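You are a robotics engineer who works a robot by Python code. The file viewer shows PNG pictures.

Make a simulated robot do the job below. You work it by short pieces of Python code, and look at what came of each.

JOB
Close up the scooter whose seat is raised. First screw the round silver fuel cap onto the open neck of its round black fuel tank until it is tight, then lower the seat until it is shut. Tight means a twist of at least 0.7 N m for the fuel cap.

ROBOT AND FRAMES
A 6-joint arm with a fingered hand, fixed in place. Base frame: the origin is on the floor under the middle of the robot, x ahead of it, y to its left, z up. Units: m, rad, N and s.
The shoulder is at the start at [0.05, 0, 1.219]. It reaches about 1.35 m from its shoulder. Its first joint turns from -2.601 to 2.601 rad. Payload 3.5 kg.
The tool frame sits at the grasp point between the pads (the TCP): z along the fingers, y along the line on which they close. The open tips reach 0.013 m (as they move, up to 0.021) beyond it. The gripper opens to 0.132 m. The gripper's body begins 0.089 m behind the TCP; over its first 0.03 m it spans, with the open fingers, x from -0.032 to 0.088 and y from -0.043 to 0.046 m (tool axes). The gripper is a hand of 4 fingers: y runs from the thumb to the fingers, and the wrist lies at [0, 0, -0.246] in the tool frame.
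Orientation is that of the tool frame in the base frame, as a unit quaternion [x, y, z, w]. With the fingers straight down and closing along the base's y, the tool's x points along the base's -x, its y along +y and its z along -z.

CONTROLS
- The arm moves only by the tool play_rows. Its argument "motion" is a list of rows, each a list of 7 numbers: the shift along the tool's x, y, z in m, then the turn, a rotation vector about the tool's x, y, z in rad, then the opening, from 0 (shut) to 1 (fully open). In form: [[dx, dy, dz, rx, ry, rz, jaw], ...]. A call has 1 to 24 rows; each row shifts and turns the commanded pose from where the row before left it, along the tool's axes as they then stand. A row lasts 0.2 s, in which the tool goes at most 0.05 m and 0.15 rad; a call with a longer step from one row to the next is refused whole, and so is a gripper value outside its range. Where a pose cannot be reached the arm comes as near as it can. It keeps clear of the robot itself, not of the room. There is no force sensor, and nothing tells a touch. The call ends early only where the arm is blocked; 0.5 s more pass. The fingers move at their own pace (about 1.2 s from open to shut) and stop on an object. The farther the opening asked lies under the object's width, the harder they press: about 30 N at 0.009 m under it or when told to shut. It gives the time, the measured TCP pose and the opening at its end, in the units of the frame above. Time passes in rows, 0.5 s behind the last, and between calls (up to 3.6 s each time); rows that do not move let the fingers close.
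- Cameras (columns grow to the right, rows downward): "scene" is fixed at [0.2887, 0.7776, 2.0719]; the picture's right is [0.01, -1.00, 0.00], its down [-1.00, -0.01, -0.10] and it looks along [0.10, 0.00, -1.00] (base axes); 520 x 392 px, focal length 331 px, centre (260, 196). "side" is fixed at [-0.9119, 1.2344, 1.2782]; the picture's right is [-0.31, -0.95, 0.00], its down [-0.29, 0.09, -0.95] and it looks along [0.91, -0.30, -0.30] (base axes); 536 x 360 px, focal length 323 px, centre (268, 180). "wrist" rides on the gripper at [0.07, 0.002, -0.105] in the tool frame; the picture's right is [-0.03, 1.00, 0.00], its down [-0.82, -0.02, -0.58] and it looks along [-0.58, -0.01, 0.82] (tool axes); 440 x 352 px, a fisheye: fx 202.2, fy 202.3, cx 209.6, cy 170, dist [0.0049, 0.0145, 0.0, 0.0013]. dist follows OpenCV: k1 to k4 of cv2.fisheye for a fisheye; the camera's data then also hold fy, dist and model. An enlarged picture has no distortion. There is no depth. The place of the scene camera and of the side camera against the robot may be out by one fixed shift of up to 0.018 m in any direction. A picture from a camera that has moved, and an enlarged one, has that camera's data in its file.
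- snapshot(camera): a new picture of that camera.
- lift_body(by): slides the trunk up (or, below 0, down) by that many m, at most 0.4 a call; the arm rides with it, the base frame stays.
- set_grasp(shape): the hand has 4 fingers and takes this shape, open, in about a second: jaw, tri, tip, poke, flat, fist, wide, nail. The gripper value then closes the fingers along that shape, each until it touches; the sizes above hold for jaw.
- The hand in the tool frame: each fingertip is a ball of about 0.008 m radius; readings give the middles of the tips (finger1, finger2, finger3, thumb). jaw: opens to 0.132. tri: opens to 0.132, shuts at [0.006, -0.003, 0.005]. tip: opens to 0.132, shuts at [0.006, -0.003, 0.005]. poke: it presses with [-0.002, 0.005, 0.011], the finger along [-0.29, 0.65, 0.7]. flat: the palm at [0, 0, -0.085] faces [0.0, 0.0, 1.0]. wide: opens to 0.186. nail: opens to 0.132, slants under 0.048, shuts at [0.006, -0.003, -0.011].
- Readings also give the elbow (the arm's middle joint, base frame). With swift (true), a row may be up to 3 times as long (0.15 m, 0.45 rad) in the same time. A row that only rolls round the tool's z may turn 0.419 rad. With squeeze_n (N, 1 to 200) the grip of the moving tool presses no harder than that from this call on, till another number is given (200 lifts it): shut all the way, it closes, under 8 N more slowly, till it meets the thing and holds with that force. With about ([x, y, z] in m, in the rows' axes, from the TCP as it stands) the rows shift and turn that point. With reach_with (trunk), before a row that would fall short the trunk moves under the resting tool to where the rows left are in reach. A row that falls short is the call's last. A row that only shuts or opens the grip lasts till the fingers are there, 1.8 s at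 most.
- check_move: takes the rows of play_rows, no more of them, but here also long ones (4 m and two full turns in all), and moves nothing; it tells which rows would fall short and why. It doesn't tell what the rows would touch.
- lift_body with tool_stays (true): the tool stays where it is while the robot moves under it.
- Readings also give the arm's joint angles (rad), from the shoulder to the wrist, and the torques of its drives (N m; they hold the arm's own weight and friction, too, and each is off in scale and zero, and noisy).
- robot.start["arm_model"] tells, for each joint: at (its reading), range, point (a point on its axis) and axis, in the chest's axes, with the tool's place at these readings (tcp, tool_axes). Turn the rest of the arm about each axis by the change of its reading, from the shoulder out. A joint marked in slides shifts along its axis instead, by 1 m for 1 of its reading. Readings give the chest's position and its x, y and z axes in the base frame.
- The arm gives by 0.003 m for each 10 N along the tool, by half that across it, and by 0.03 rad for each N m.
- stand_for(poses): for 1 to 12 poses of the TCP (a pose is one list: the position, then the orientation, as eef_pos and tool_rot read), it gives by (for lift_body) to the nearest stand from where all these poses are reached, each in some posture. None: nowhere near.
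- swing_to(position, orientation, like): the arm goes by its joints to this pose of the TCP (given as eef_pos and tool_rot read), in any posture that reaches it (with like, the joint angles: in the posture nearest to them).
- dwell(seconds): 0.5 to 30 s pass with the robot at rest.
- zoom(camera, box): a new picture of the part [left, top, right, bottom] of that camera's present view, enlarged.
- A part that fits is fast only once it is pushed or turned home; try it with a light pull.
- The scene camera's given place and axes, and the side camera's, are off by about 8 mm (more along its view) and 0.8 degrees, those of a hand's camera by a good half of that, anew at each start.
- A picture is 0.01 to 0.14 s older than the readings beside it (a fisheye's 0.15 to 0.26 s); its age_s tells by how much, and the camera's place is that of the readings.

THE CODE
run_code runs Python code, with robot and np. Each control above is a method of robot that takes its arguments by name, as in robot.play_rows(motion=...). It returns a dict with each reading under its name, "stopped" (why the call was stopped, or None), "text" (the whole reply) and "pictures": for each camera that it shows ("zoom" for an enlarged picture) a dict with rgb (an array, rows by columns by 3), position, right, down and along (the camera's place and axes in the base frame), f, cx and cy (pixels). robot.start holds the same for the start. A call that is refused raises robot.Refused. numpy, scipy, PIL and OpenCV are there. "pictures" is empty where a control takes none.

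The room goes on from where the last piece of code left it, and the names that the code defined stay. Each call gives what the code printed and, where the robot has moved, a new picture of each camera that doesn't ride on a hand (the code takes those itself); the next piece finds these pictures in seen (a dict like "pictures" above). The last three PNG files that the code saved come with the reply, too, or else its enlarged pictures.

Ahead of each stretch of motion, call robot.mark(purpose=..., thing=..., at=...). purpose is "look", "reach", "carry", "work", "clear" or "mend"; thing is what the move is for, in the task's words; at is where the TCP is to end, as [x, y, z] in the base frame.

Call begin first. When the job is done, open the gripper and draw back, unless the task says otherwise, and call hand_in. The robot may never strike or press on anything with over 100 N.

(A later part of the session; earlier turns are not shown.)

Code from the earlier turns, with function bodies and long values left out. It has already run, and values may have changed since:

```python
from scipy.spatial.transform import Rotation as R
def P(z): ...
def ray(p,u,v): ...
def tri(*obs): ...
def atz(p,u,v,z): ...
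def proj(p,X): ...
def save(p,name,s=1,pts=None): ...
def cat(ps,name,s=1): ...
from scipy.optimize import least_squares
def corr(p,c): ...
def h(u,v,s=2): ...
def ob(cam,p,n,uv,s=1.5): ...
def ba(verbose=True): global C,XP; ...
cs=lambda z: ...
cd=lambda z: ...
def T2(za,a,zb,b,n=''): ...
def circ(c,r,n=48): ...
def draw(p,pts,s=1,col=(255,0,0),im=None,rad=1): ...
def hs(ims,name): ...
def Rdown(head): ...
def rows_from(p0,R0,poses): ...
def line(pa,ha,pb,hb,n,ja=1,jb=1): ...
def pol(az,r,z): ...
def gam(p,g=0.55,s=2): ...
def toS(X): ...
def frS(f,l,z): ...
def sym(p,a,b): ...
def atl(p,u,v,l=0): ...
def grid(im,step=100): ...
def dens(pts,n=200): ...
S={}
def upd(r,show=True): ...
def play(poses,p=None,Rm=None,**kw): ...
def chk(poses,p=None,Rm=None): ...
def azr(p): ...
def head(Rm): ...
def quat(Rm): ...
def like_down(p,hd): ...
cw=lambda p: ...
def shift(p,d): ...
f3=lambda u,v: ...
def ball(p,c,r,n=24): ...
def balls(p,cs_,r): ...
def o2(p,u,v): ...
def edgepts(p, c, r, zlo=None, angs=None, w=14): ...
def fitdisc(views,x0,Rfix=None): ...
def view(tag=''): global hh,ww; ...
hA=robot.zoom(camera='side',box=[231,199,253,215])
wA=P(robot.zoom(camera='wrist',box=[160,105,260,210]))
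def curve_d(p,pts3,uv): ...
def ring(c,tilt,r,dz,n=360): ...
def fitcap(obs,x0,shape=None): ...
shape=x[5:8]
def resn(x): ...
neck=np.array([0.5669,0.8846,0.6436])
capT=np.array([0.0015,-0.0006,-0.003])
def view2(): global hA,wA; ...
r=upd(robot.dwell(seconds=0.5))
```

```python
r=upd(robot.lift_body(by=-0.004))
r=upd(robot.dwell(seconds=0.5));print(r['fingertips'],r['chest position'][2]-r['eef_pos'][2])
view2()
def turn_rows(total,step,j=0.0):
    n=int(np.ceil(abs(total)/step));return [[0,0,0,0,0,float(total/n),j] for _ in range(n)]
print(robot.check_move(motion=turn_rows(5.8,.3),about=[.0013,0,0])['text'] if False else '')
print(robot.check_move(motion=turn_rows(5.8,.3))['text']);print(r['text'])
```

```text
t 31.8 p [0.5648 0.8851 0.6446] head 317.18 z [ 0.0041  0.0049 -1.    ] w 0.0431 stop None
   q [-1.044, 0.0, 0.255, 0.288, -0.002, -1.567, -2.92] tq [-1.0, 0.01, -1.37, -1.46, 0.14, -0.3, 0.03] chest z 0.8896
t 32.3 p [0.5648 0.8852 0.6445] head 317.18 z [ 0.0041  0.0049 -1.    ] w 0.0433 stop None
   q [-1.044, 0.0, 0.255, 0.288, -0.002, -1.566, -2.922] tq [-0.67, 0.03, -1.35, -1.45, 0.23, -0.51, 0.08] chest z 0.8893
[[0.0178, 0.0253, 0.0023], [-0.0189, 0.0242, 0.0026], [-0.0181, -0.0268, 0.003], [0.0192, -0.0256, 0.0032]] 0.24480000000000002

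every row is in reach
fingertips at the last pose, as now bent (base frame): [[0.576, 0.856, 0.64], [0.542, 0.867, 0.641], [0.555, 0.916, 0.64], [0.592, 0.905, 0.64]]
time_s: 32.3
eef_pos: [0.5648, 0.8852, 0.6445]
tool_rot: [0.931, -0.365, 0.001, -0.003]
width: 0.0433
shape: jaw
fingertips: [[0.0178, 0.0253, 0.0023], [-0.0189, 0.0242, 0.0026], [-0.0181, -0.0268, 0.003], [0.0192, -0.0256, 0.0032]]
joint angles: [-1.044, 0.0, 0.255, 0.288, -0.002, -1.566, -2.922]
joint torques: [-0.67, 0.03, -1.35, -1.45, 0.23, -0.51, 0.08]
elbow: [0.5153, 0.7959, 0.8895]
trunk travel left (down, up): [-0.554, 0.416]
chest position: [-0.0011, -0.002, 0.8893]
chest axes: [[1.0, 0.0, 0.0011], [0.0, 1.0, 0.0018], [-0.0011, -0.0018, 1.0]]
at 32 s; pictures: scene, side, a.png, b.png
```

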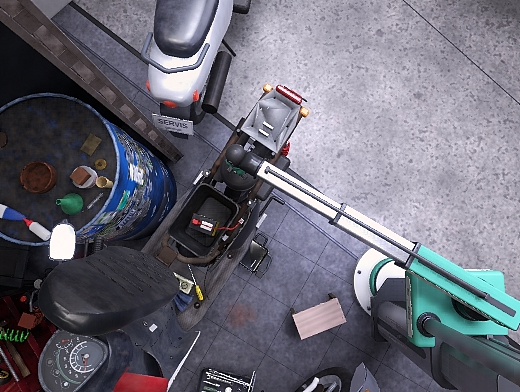

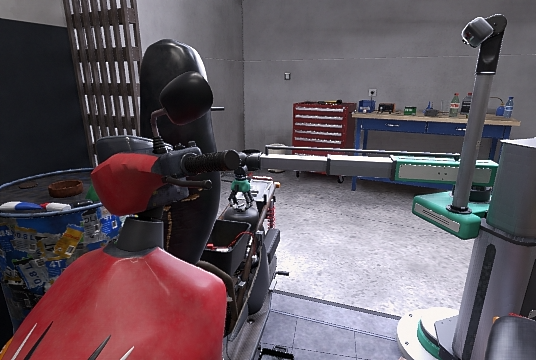

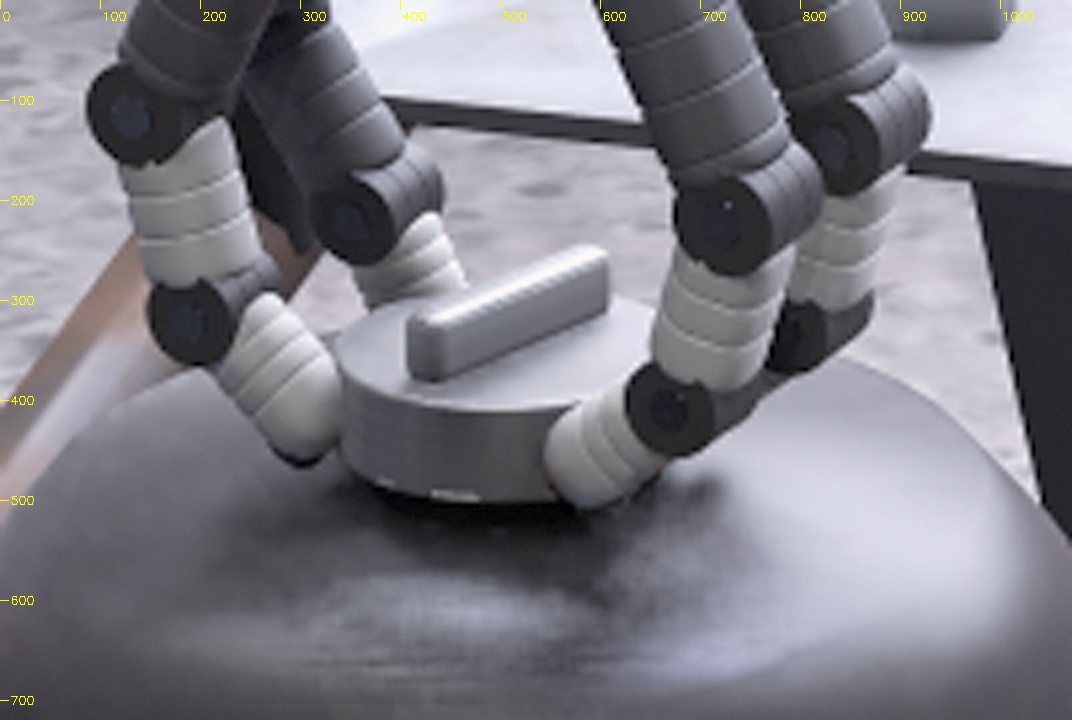

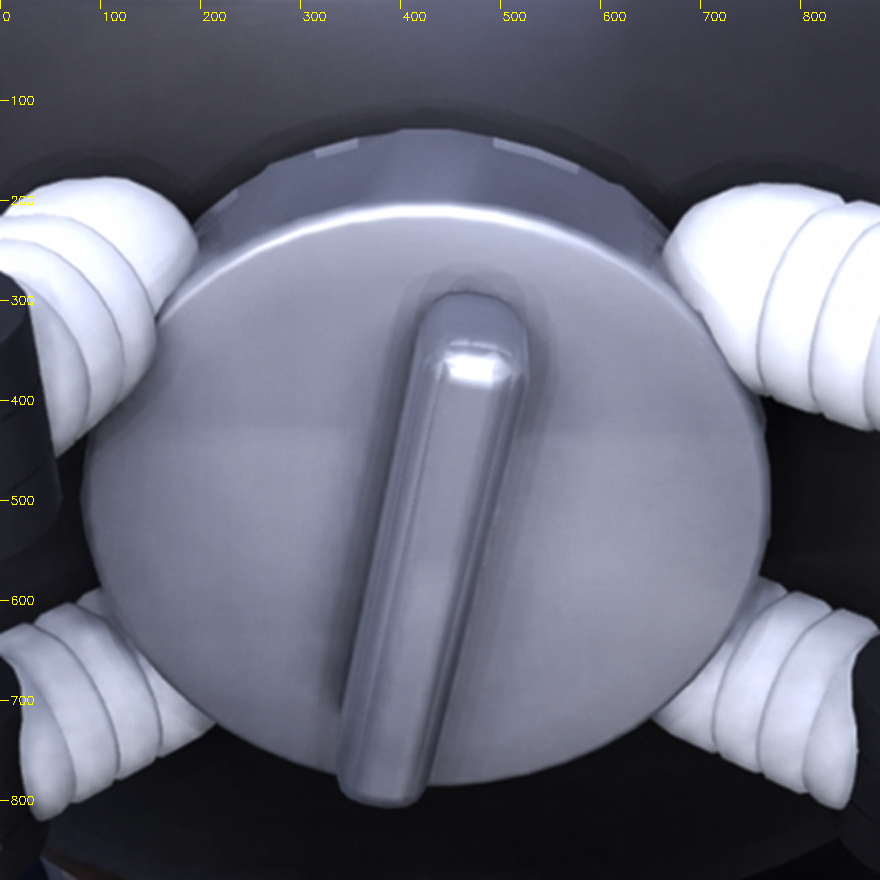

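```python
robot.mark(purpose='work',thing='fuel cap',at=[.5657,.8852,.642])
AB=[.0007,-.0006,0]
r=upd(robot.play_rows(motion=turn_rows(3.55,.149),about=AB));print(r['fingertips'],r['chest position'][2]-r['eef_pos'][2],[l for l in r['text'].split('\n') if 'reach' in l or 'allow' in l])
view2()
```

```text
t 37.5 p [0.5733 0.8751 0.6443] head 113.83 z [ 0.0051 -0.0105 -0.9999] w 0.0411 stop None
   q [-1.035, 0.0, 0.257, 0.286, -0.01, -1.578, 0.618] tq [-22.17, 0.02, 8.71, 9.46, 5.07, 2.65, 0.27] chest z 0.891
[[0.018, 0.0288, 0.0038], [-0.0179, 0.0067, -0.003], [-0.0183, -0.0012, -0.0038], [0.0194, -0.0347, 0.0045]] 0.24670000000000003 ["joints allow a turn about the tool's z of: [2.269, -3.491]"]
at 37 s; pictures: scene, side, a.png, b.png
```

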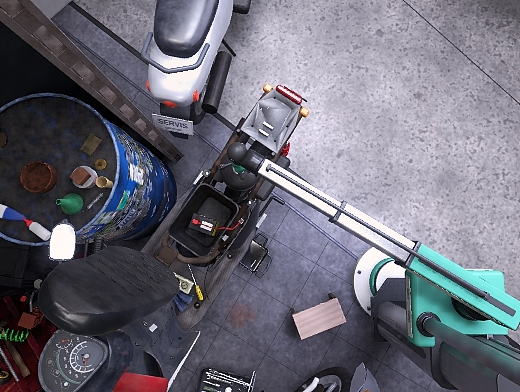

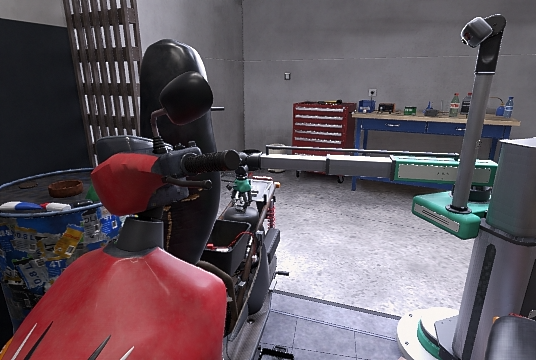

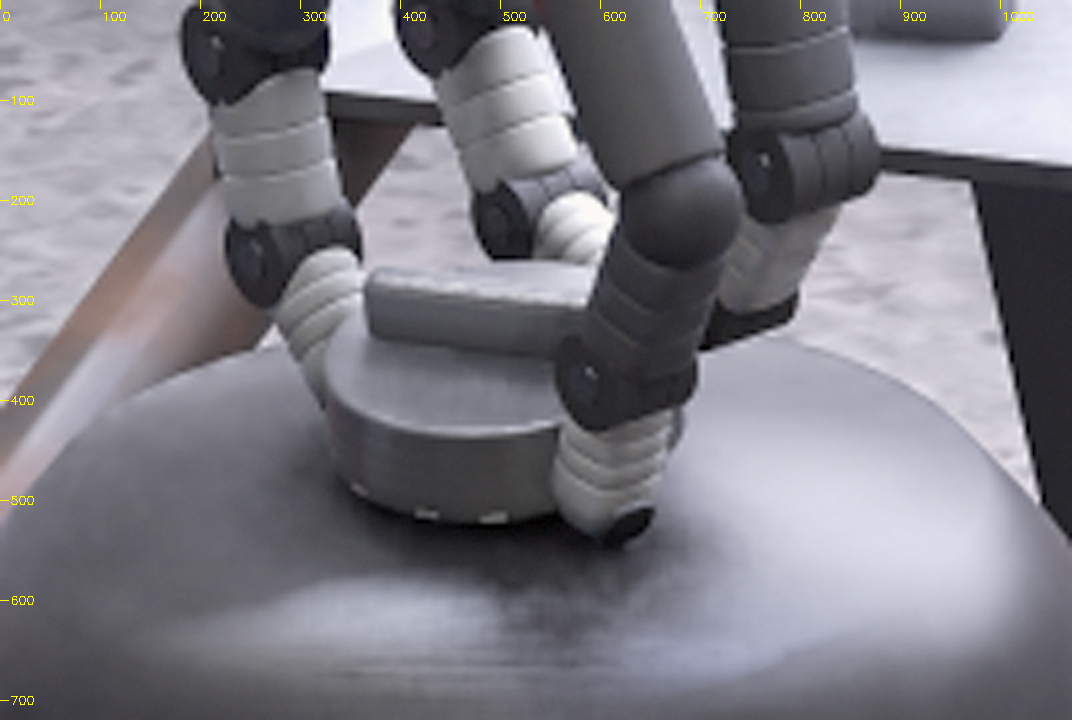

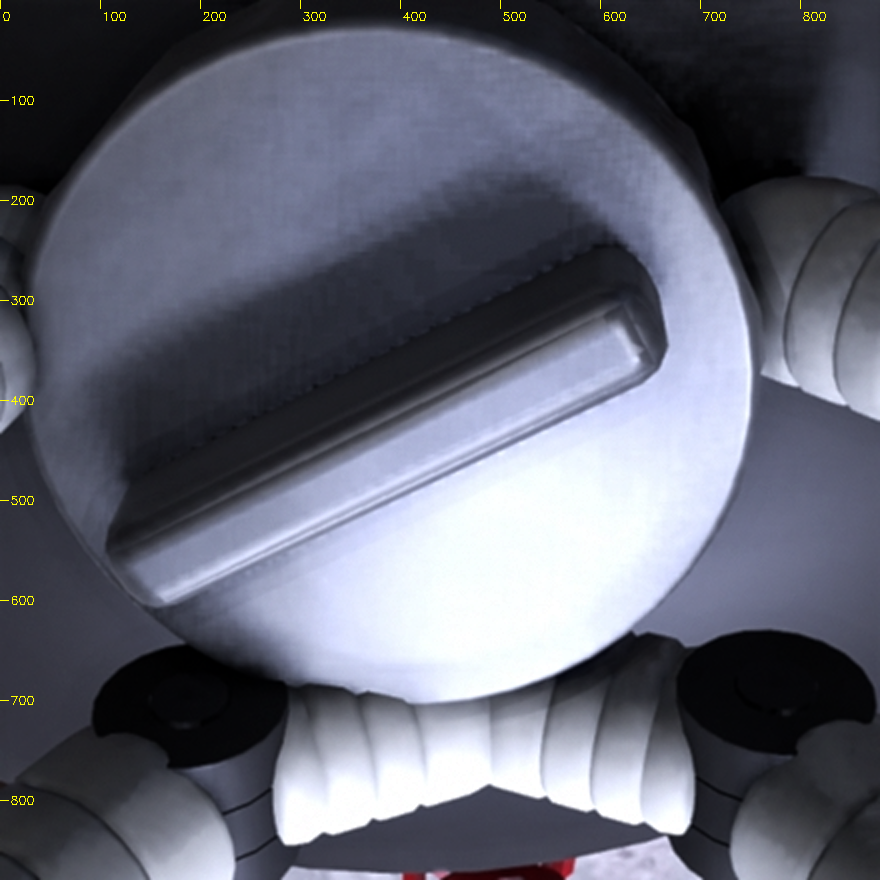

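```python
robot.mark(purpose='mend',thing='fuel cap',at=[.5665,.8846,.644])
r=upd(robot.play_rows(motion=[[0,0,0,0,0,0,.56]]));print(r['fingertips'],r['chest position'][2]-r['eef_pos'][2])
view2()
```

```text
t 39.1 p [0.5676 0.8838 0.643 ] head 113.51 z [-0.0017  0.0011 -1.    ] w 0.0774 stop None
   q [-1.042, 0.0, 0.258, 0.286, 0.002, -1.571, 0.632] tq [0.25, 0.05, -0.16, -0.14, 0.04, 0.03, 0.02] chest z 0.8905
[[0.0179, 0.0436, 0.0043], [-0.0177, 0.0458, 0.0053], [-0.0178, -0.0462, 0.0052], [0.0193, -0.0451, 0.0047]] 0.24749999999999994
at 39 s; pictures: scene, side, a.png, b.png
```

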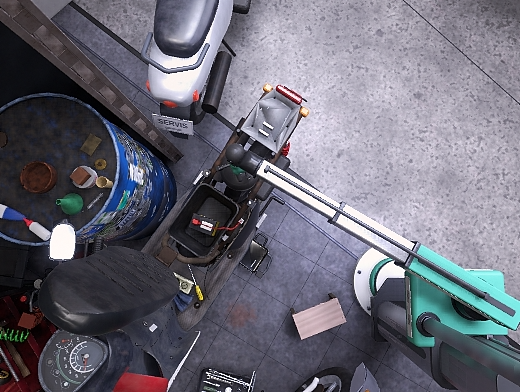

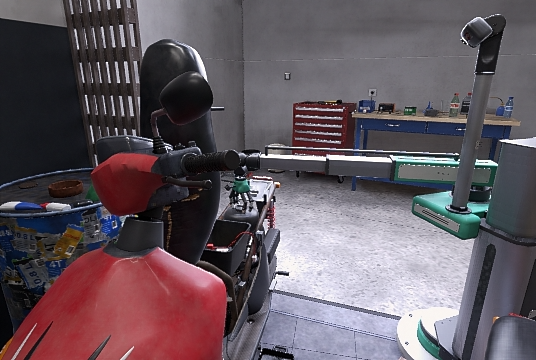

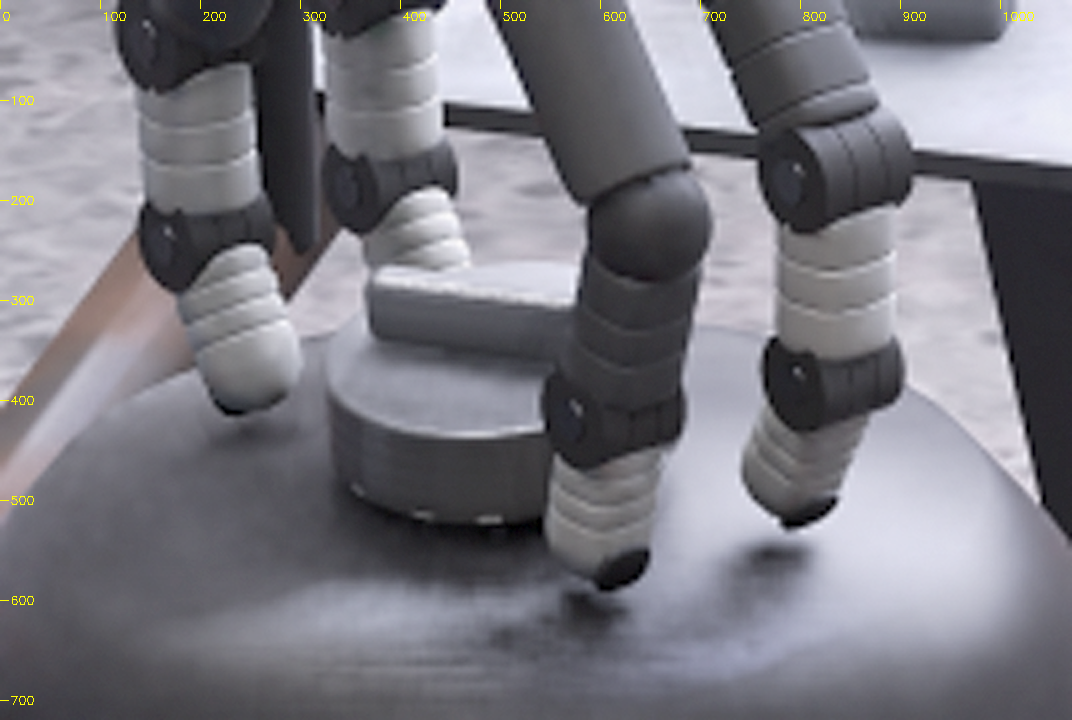

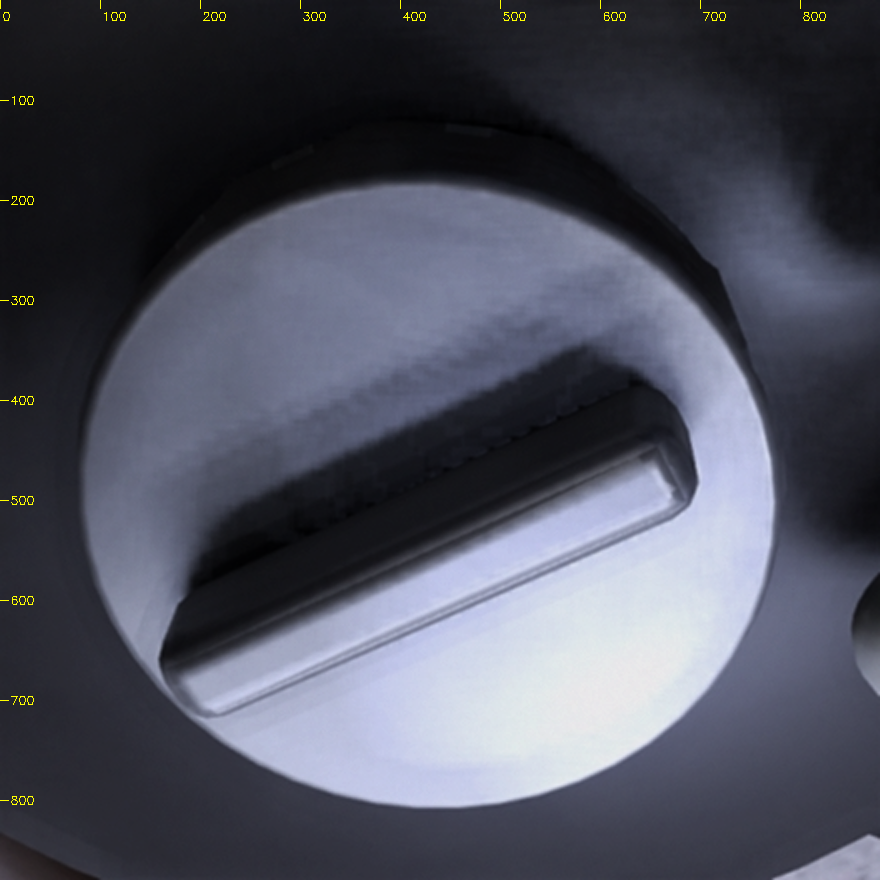

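```python
o_now=[(cd(hA),'t',[(328,385),(345,408),(390,428),(450,436),(520,433),(500,263),(560,264)]),(cd(hA),'b',[(335,470),(360,497),(420,520),(480,526),(535,522)]),
 (cw(wA),'t',[(82,490),(775,510),(420,181),(435,808),(180,268),(660,265),(215,730),(680,710)]),(cw(wA),'b',[(420,122),(270,160),(600,155)])]
def rep(o):
    xn,rs=fitcap(o,[*(S['p']+S['R']@capT),0,0],shape);print('now',xn,rs,'off',S['R'].T@(xn[:3]-S['p']))
    n_=R.from_rotvec([xn[3],xn[4],0]).apply([0,0,1]);bot=xn[:3]-shape[2]*n_;print('normal',n_,np.degrees(np.arccos(n_[2])),'toward',np.degrees(np.arctan2(n_[1],n_[0])),'bottom',bot,'bottom-neck',bot-neck);return xn
xn=rep(o_now)
wC=P(robot.zoom(camera='wrist',box=[150,95,270,215]));hB=robot.zoom(camera='scene',box=[222,150,258,186])
hs([grid(gam(wC,.45))],'a.png');hs([grid(gam(P(hB),.7))],'b.png')
```

```text
now [ 0.5668  0.8879  0.6491 -0.058  -0.1267] [-0.9  0.1  0.1 -0.2 -0.3 -0.4  0.  -1.2 -0.2  0.3  0.5  0.6 -0.   0.2
  0.2  0.9 -0.3  0.7  0.5 -0.1  0.2  0.4  1.1] off [ 0.0041  0.0009 -0.0061]
normal [-0.1262  0.0578  0.9903] 7.9804989810159555 toward 155.4140567611004 bottom [0.5687 0.8871 0.6342] bottom-neck [ 0.0018  0.0025 -0.0094]
at 39 s; pictures: a.png, b.png
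```

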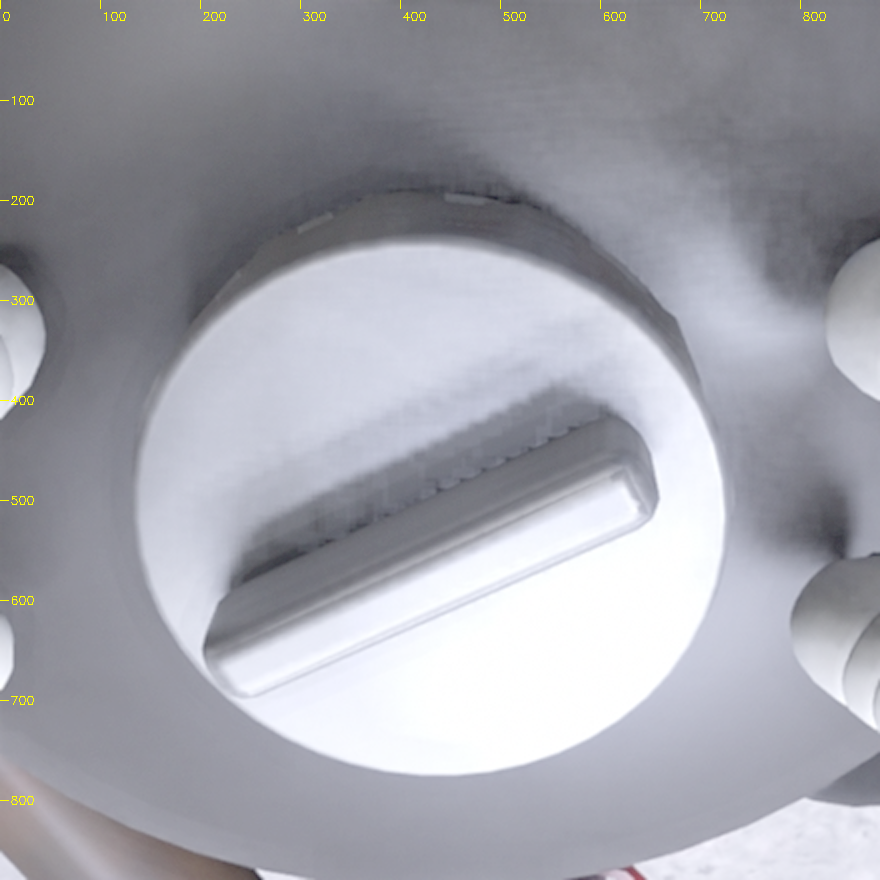

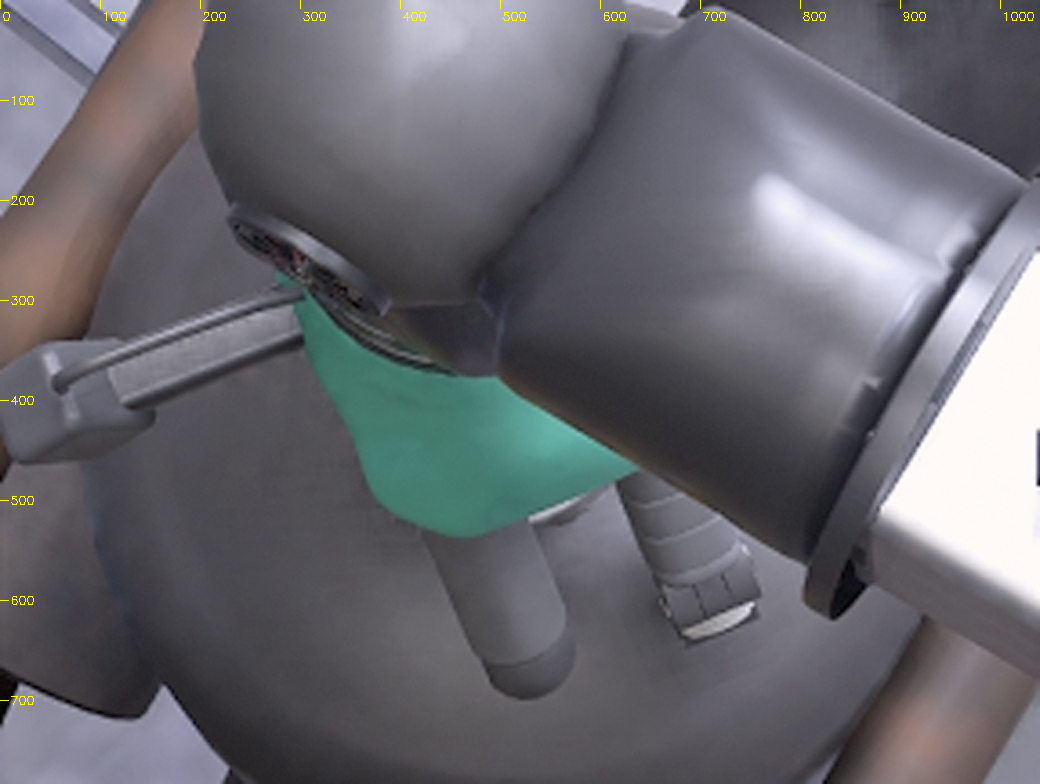

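```python
def plane(p,a,b):
    n=np.cross(ray(p,*h(*a))[1],ray(p,*h(*b))[1]);return n/np.linalg.norm(n)
n1_=plane(cd(hA),(374,338),(555,356));n2_=plane(cw(wA),(215,575),(610,390))
d=np.cross(n1_,n2_);d/=np.linalg.norm(d);d*=np.sign(d[1]);print('rib dir',d,np.degrees(np.arctan2(d[1],d[0])),np.degrees(np.arcsin(d[2])))
def fit2(o,ribd=None):
    def res(x):
        rr=[]
        for p,kind,uv in o:
            c=x[:3]+(x[5:8] if p['position'][0]<-.5 else 0)
            rr+=curve_d(p,ring(c,x[3:5],shape[0] if kind=='t' else shape[1],0 if kind=='t' else -shape[2]),uv)
        rr+=list(x[5:8]/.001*.3)
        if ribd is not None: rr.append(R.from_rotvec([x[3],x[4],0]).apply([0,0,1])@ribd/.015*.3)
        return np.array(rr)
    s=least_squares(res,[*(S['p']+S['R']@capT),0,0,0,0,0],x_scale=.01);x=s.x
    n_=R.from_rotvec([x[3],x[4],0]).apply([0,0,1])
    print('top',x[:3],'in tool',S['R'].T@(x[:3]-S['p']),'tilt %.1f toward %.0f'%(np.degrees(np.arccos(n_[2])),np.degrees(np.arctan2(n_[1],n_[0]))),'side off',x[5:8],'bottom-TCP',x[:3]-shape[2]*n_-S['p'],'rms',np.sqrt(np.mean(s.fun**2)))
    return x[:3],n_
fit2(o_now);ctop,cn=fit2(o_now,d)
```

```text
rib dir [ 0.6444  0.7629 -0.0521] 49.815483505053855 -2.984344313991088
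top [0.5669 0.8886 0.6498] in tool [ 0.0047  0.0012 -0.0068] tilt 7.9 toward 142 side off [-0.0009 -0.0018 -0.0008] bottom-TCP [ 0.0009  0.0035 -0.0082] rms 0.3228401529432027
top [0.567  0.8886 0.6495] in tool [ 0.0046  0.0013 -0.0065] tilt 8.1 toward 134 side off [-0.0009 -0.0019 -0.0006] bottom-TCP [ 0.0009  0.0032 -0.0084] rms 0.36384085024715074
at 39 s; pictures: none, as the robot has not moved
```

```python
robot.mark(purpose='mend',thing='fuel cap',at=[.5665,.8855,.645])
pA=S['p'].copy();RA=S['R'].copy();cA=RA.T@(ctop-pA);cnA=cn.copy()
r=upd(robot.play_rows(motion=turn_rows(-3.55,.40,.56)));print(r['fingertips'],r['chest position'][2]-r['eef_pos'][2])
view2()
```

```text
t 41.3 p [0.5667 0.8838 0.6429] head 316.93 z [-0.0015 -0.0037 -1.    ] w 0.0769 stop None
   q [-1.042, 0.0, 0.26, 0.284, 0.0, -1.574, -2.918] tq [-0.2, 0.04, -0.17, -0.15, -0.06, 0.05, 0.07] chest z 0.8896
[[0.0179, 0.0436, 0.0043], [-0.0177, 0.0458, 0.0053], [-0.018, -0.0446, 0.0049], [0.0193, -0.0451, 0.0047]] 0.24669999999999992
at 41 s; pictures: scene, side, a.png, b.png
```

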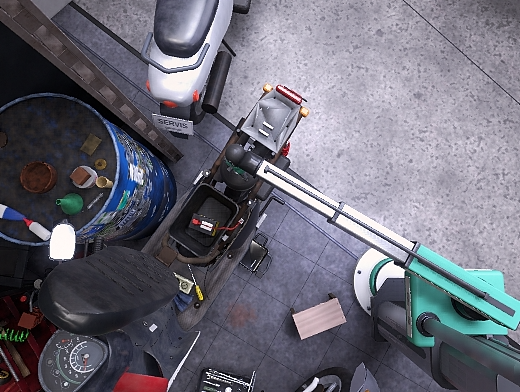

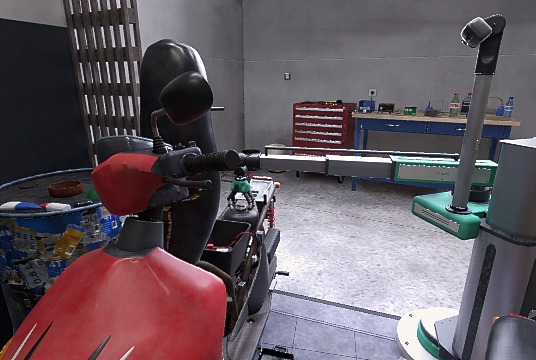

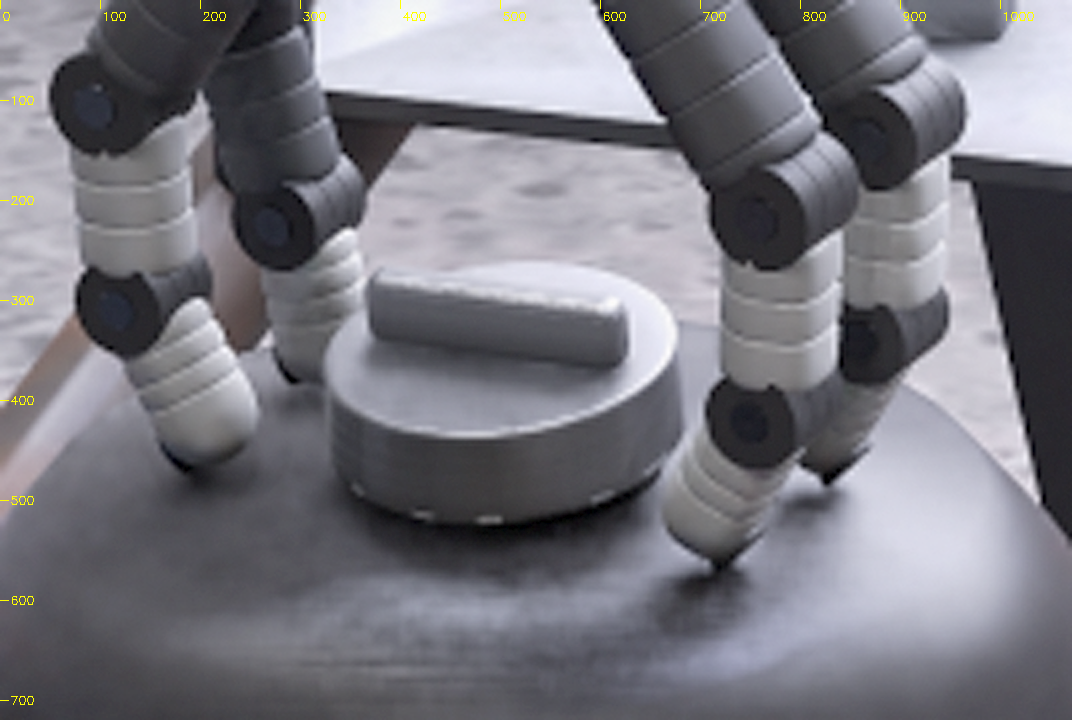

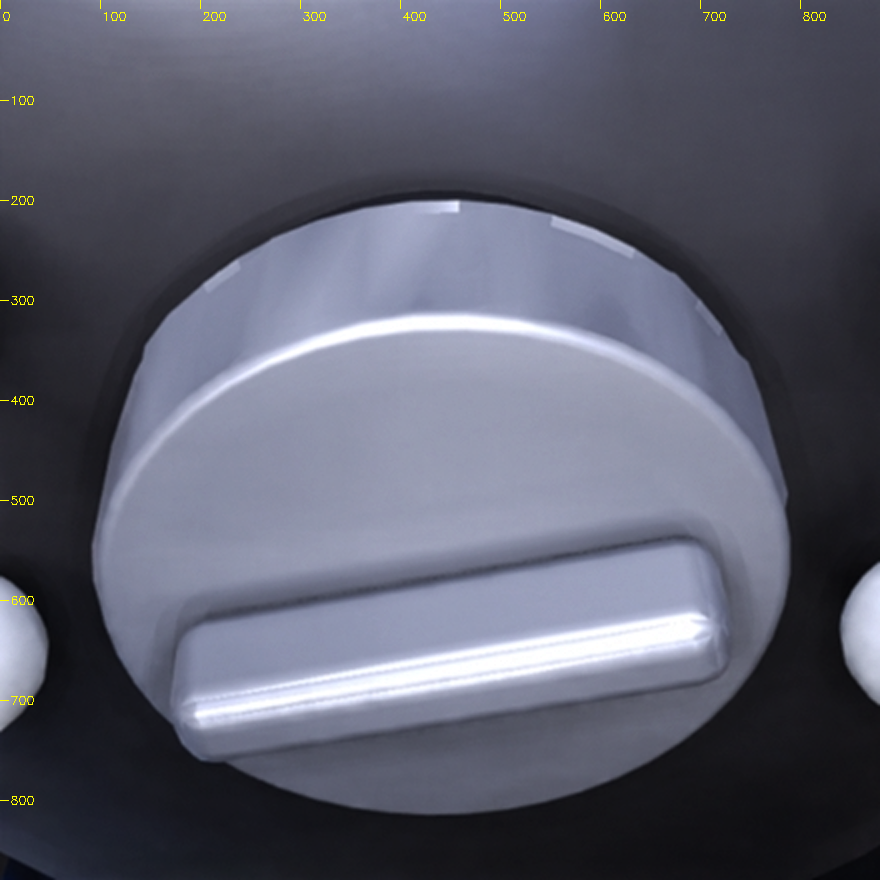

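```python
o_prev=o_now
o_now=[(cd(hA),'t',[(325,378),(345,408),(390,428),(450,436),(520,433),(580,418),(640,388),(680,335),(500,263),(560,263),(630,282),(340,330)]),(cd(hA),'b',[(335,470),(360,497),(420,520),(480,526),(535,522),(600,503),(650,478)]),
 (cw(wA),'t',[(93,570),(790,555),(450,312),(445,815),(200,398),(690,385),(260,780),(680,740)]),(cw(wA),'b',[(430,200),(240,260),(635,248)])]
ctop,cn=fit2(o_now)
pB=S['p'].copy();RB=S['R'].copy()
# joint fit: the TCP is the same in both; unknown camera bias e in the tool frame
def res(x):
    rr=[]
    for o,pp,RR in ((o_prev,pA,RA),(o_now,pB,RB)):
        for p,kind,uv in o:
            if p['position'][0]<-.5: c=x[5:8]
            else: c=pp+x[:3]+RR@np.r_[x[8:10],0]
            rr+=curve_d(p,ring(c,x[3:5],shape[0] if kind=='t' else shape[1],0 if kind=='t' else -shape[2]),uv)
    return np.array(rr+[(x[5]-.5655)/.01])
s=least_squares(res,[*(ctop-pB),-.1,-.1,*ctop,0,0],x_scale=.01);x=s.x
cn=R.from_rotvec([x[3],x[4],0]).apply([0,0,1]);dtop=x[:3]
print('top-TCP',dtop,'bottom-TCP',dtop-shape[2]*cn,'bias',x[8:10],'tilt',np.degrees(np.arccos(cn[2])),np.degrees(np.arctan2(cn[1],cn[0])),'side',x[5:8],np.sqrt(np.mean(s.fun**2)))
```

```text
top [0.5638 0.8864 0.6507] in tool [-0.0039  0.0001 -0.0078] tilt 7.9 toward 136 side off [-0.0004  0.0007 -0.0007] bottom-TCP [-0.0014  0.0012 -0.0071] rms 0.2687025307482933
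top-TCP [-0.0022  0.0041  0.0073] bottom-TCP [-0.0007  0.0028 -0.0076] bias [0.0003 0.0017] tilt 7.768822311014747 137.89982407075365 side [0.5618 0.8875 0.6506] 0.297651923513752
at 41 s; pictures: none, as the robot has not moved
```

```python
L=0.2464
def Ry(a): return R.from_rotvec([0,a,0]).as_matrix()
def rel(poses): return rows_from([0,0,0],np.eye(3),poses)
TI=0.136;JG=0.28
ps=[([-.0034*k,0,-L*(1-np.cos(TI*k))],Ry(TI*k),j) for k,j in ((.35,.53),(.7,.5),(1,.47))]
rows=rel(ps)+[[0,0,0,0,0,0,JG]]
c=robot.check_move(motion=rows)['text'];print(c)
if c.startswith('every'):
    robot.mark(purpose='mend',thing='fuel cap',at=[.5645,.8863,.6453])
    r=upd(robot.play_rows(motion=rows));print(r['fingertips'],r['chest position'][2]-r['eef_pos'][2],[l for l in r['text'].split('\n') if 'reach' in l])
    view2()
```

```text
every row is in reach
fingertips at the last pose, as now bent (base frame): [[0.548, 0.842, 0.643], [0.521, 0.866, 0.638], [0.583, 0.932, 0.638], [0.61, 0.907, 0.643]]
t 43.4 p [0.5631 0.8881 0.6464] head 316.83 z [ 0.0982 -0.0882 -0.9913] w 0.0409 stop None
   q [-1.075, 0.0, 0.265, 0.29, -0.127, -1.604, -2.887] tq [-0.02, 0.03, -0.41, -0.43, -0.1, -0.05, 0.02] chest z 0.8906
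[[0.0181, 0.0287, 0.005], [-0.018, 0.0258, 0.005], [-0.0172, -0.0271, 0.0049], [0.0191, -0.0283, 0.005]] 0.24419999999999997 []
at 43 s; pictures: scene, side, a.png, b.png
```

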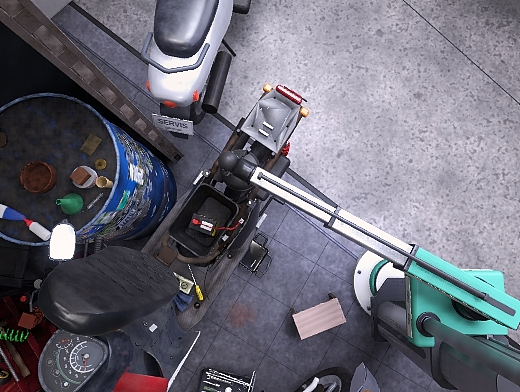

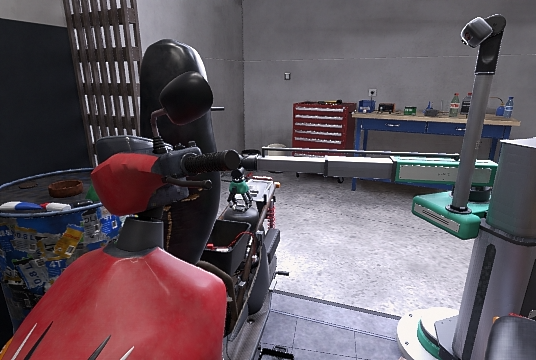

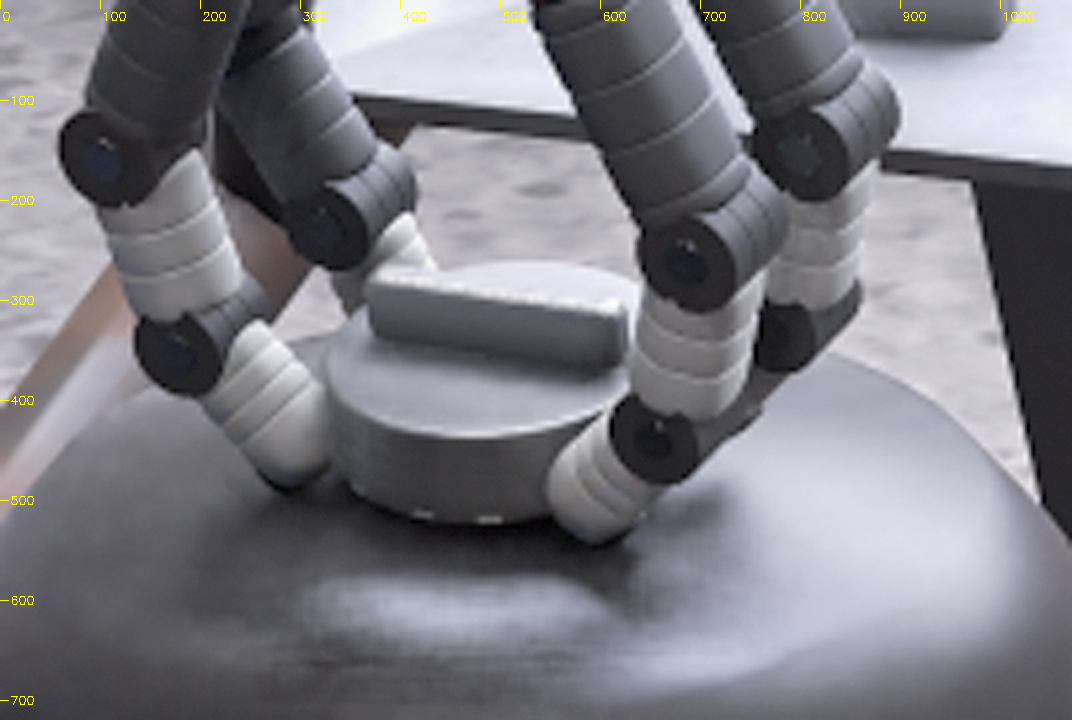

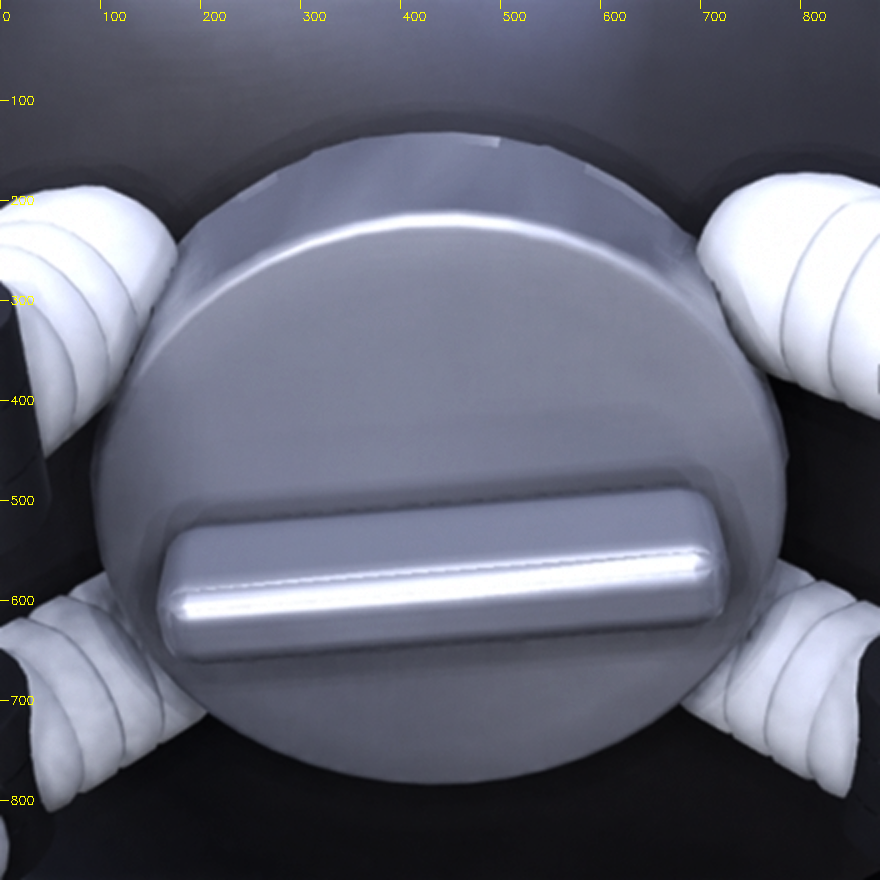

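```python
robot.mark(purpose='mend',thing='fuel cap',at=[.5645,.8863,.6515])
r=upd(robot.lift_body(by=0.006));print(r['fingertips'],r['chest position'][2]-r['eef_pos'][2])
view2()
```

```text
t 44.2 p [0.5653 0.8875 0.6516] head 316.84 z [ 0.0974 -0.09   -0.9912] w 0.0405 stop None
   q [-1.077, 0.0, 0.265, 0.29, -0.127, -1.606, -2.885] tq [-0.15, 0.05, 0.14, 0.15, -0.21, -0.05, 0.02] chest z 0.8947
[[0.0181, 0.0287, 0.005], [-0.019, 0.0261, 0.0044], [-0.0174, -0.0272, 0.0035], [0.0191, -0.0271, 0.0047]] 0.2431000000000001
at 44 s; pictures: scene, side, a.png, b.png
```

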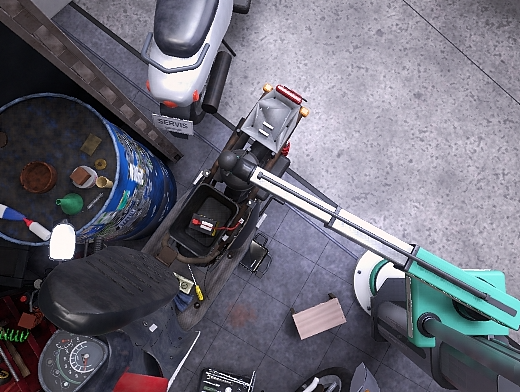

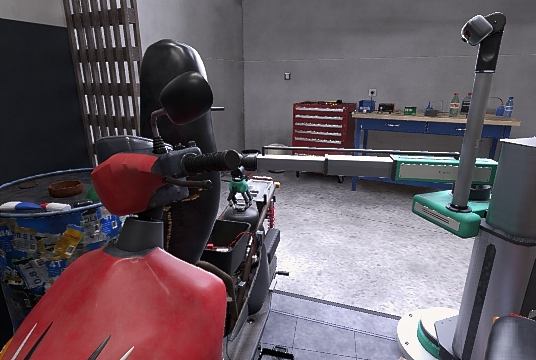

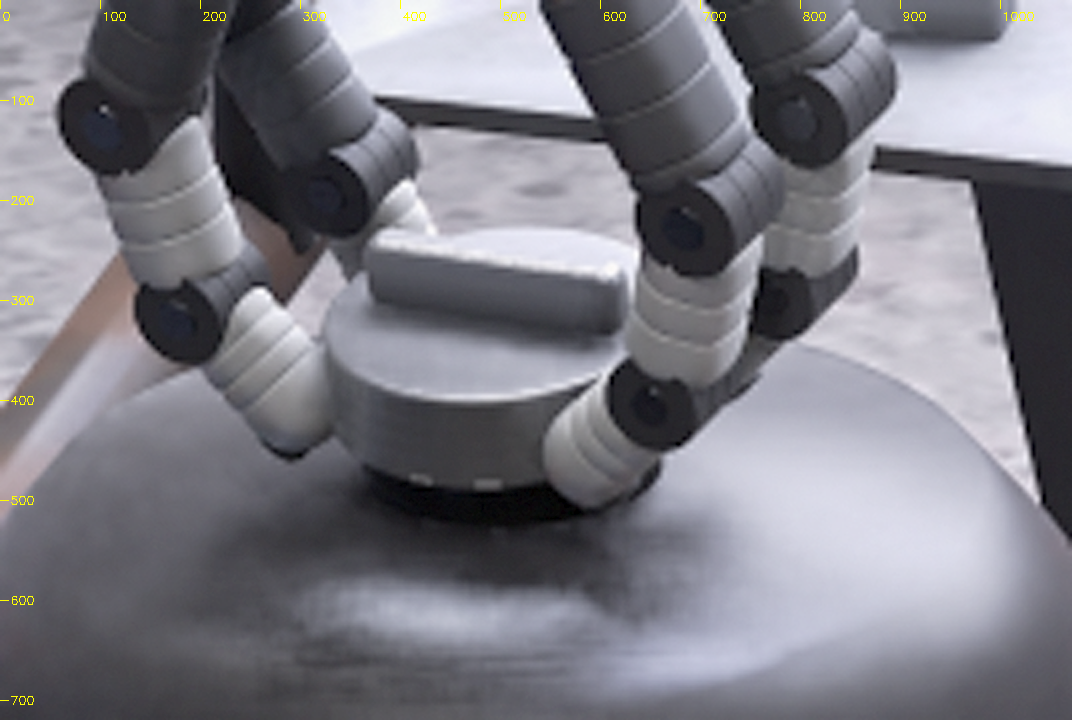

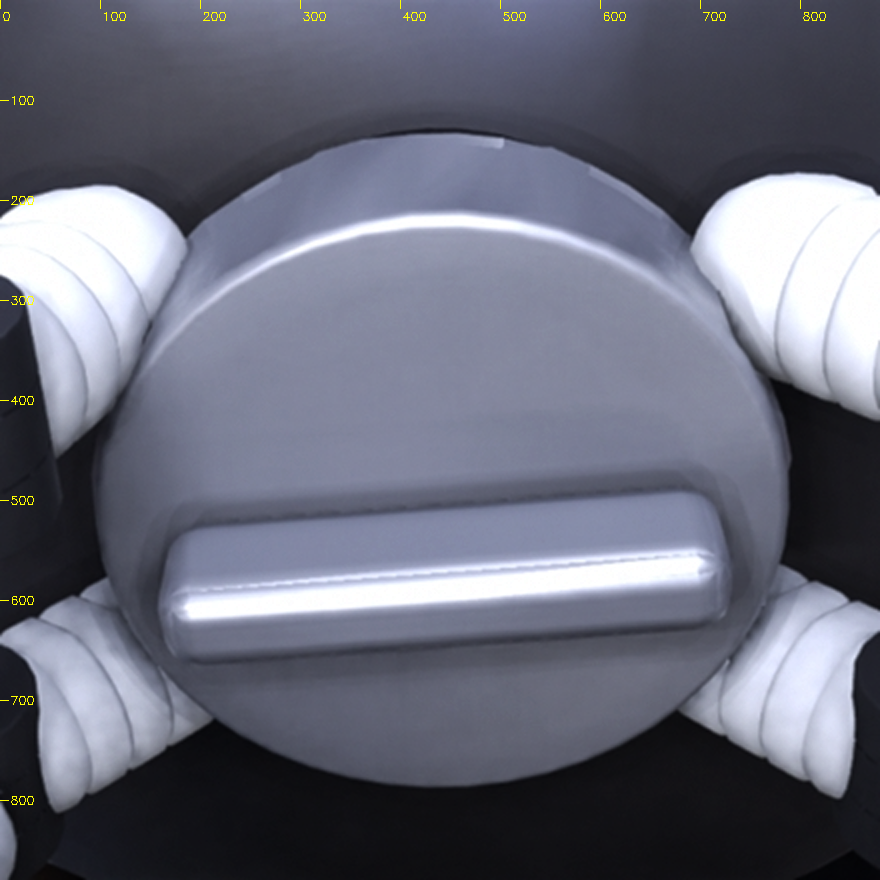

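```python
o_now=[(cd(hA),'t',[(324,345),(345,376),(390,395),(450,403),(520,400),(580,385),(500,229),(560,229),(620,243),(340,297)]),(cd(hA),'b',[(340,445),(360,463),(420,486),(480,492),(535,488)]),
 (cw(wA),'t',[(95,500),(790,500),(445,212),(445,787),(200,308),(690,298),(220,722),(680,712)]),(cw(wA),'b',[(440,132),(245,195),(630,185)])]
ctop,cn=fit2(o_now)
print('normal in tool',S['R'].T@cn,'bottom in tool',S['R'].T@(ctop-shape[2]*cn-S['p']),'bottom',ctop-shape[2]*cn)
```

```text
top [0.5649 0.8868 0.6559] in tool [ 0.0008  0.0008 -0.0043] tilt 8.4 toward 135 side off [-0.0004  0.     -0.0007] bottom-TCP [ 0.0012 -0.0023 -0.0106] rms 0.21535518723191108
normal in tool [-0.0127 -0.0049 -0.9999] bottom in tool [0.001  0.0008 0.0108] bottom [0.5665 0.8852 0.641 ]
at 44 s; pictures: none, as the robot has not moved
```

```python
ps=[([.0015*k,0,-L*(1-np.cos(TI*(1-k)))],Ry(TI*(1-k)),JG) for k in (.35,.7,1)]
rows=rows_from([0,0,-L*(1-np.cos(TI))],Ry(TI),ps)
c=robot.check_move(motion=rows)['text'];print(c)
robot.mark(purpose='carry',thing='fuel cap',at=[.5655,.8862,.642])
r=upd(robot.play_rows(motion=rows));print(r['fingertips'],r['chest position'][2]-r['eef_pos'][2],[l for l in r['text'].split('\n') if 'reach' in l])
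r=upd(robot.lift_body(by=-0.0075));print(r['fingertips'],r['chest position'][2]-r['eef_pos'][2])
view2()
```

```text
every row is in reach
fingertips at the last pose, as now bent (base frame): [[0.559, 0.853, 0.644], [0.535, 0.879, 0.645], [0.571, 0.918, 0.645], [0.598, 0.893, 0.644]]
t 45.3 p [0.5656 0.8872 0.6482] head 316.93 z [ 0.0037 -0.0015 -1.    ] w 0.0403 stop None
   q [-1.045, 0.0, 0.26, 0.284, -0.002, -1.569, -2.915] tq [0.41, 0.04, 0.23, 0.3, 0.0, 0.07, -0.03] chest z 0.8947
[[0.0181, 0.0287, 0.005], [-0.019, 0.0261, 0.0044], [-0.0183, -0.0263, 0.0051], [0.0189, -0.0278, 0.0054]] 0.24650000000000005 []
t 46.0 p [0.5659 0.8858 0.644 ] head 316.82 z [ 0.0037 -0.0015 -1.    ] w 0.0408 stop None
   q [-1.044, 0.0, 0.26, 0.284, -0.002, -1.571, -2.915] tq [-0.04, 0.02, -0.02, -0.14, 0.12, -0.12, 0.01] chest z 0.8886
[[0.0187, 0.0268, 0.0036], [-0.019, 0.0261, 0.0044], [-0.0183, -0.0276, 0.0034], [0.0189, -0.0278, 0.0054]] 0.24459999999999993
at 46 s; pictures: scene, side, a.png, b.png
```

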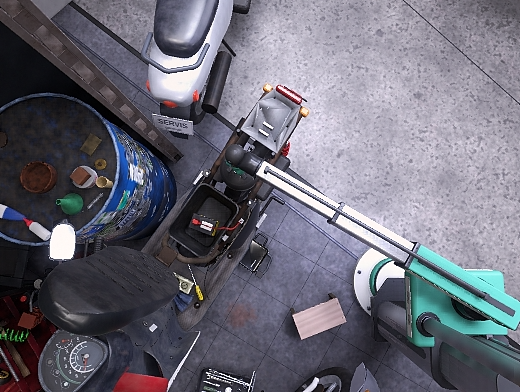

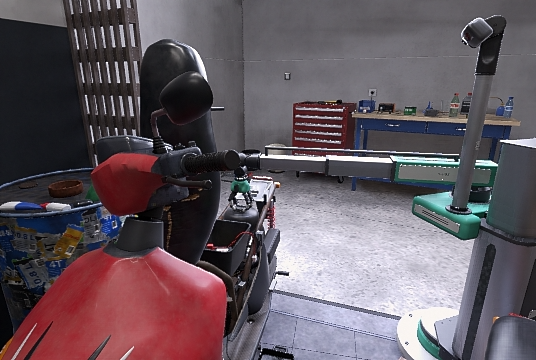

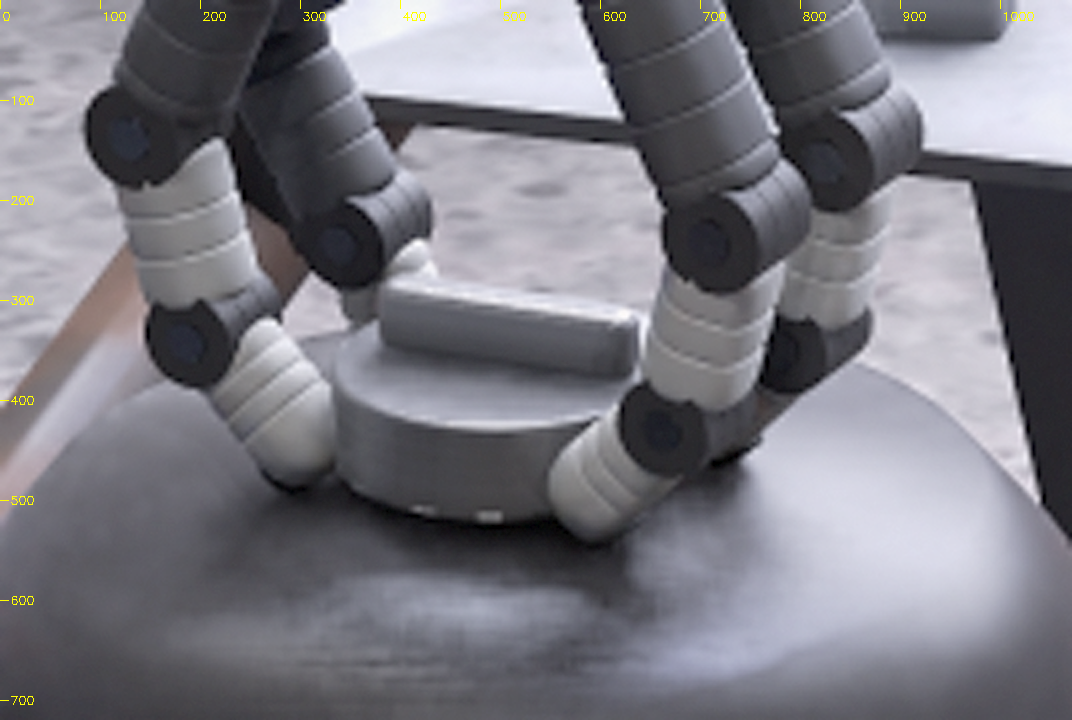

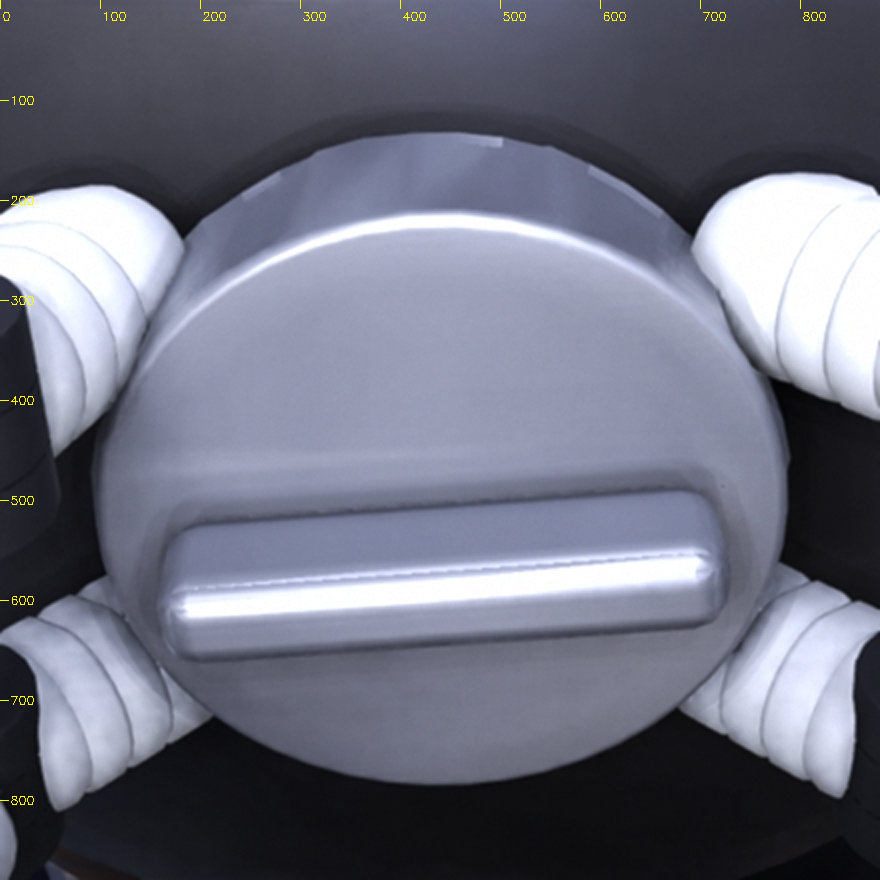

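```python
r=upd(robot.dwell(seconds=0.5));print(r['fingertips'],r['chest position'][2]-r['eef_pos'][2])
view2()
```

```text
t 46.5 p [0.5659 0.8858 0.644 ] head 316.82 z [ 0.0037 -0.0015 -1.    ] w 0.0408 stop None
   q [-1.044, 0.0, 0.26, 0.284, -0.002, -1.571, -2.915] tq [0.05, 0.02, -0.52, -0.42, 0.08, 0.1, -0.03] chest z 0.8886
[[0.0187, 0.0268, 0.0036], [-0.019, 0.0261, 0.0044], [-0.0183, -0.0276, 0.0034], [0.0189, -0.0278, 0.0054]] 0.24459999999999993
at 46 s; pictures: scene, side, a.png, b.png
```

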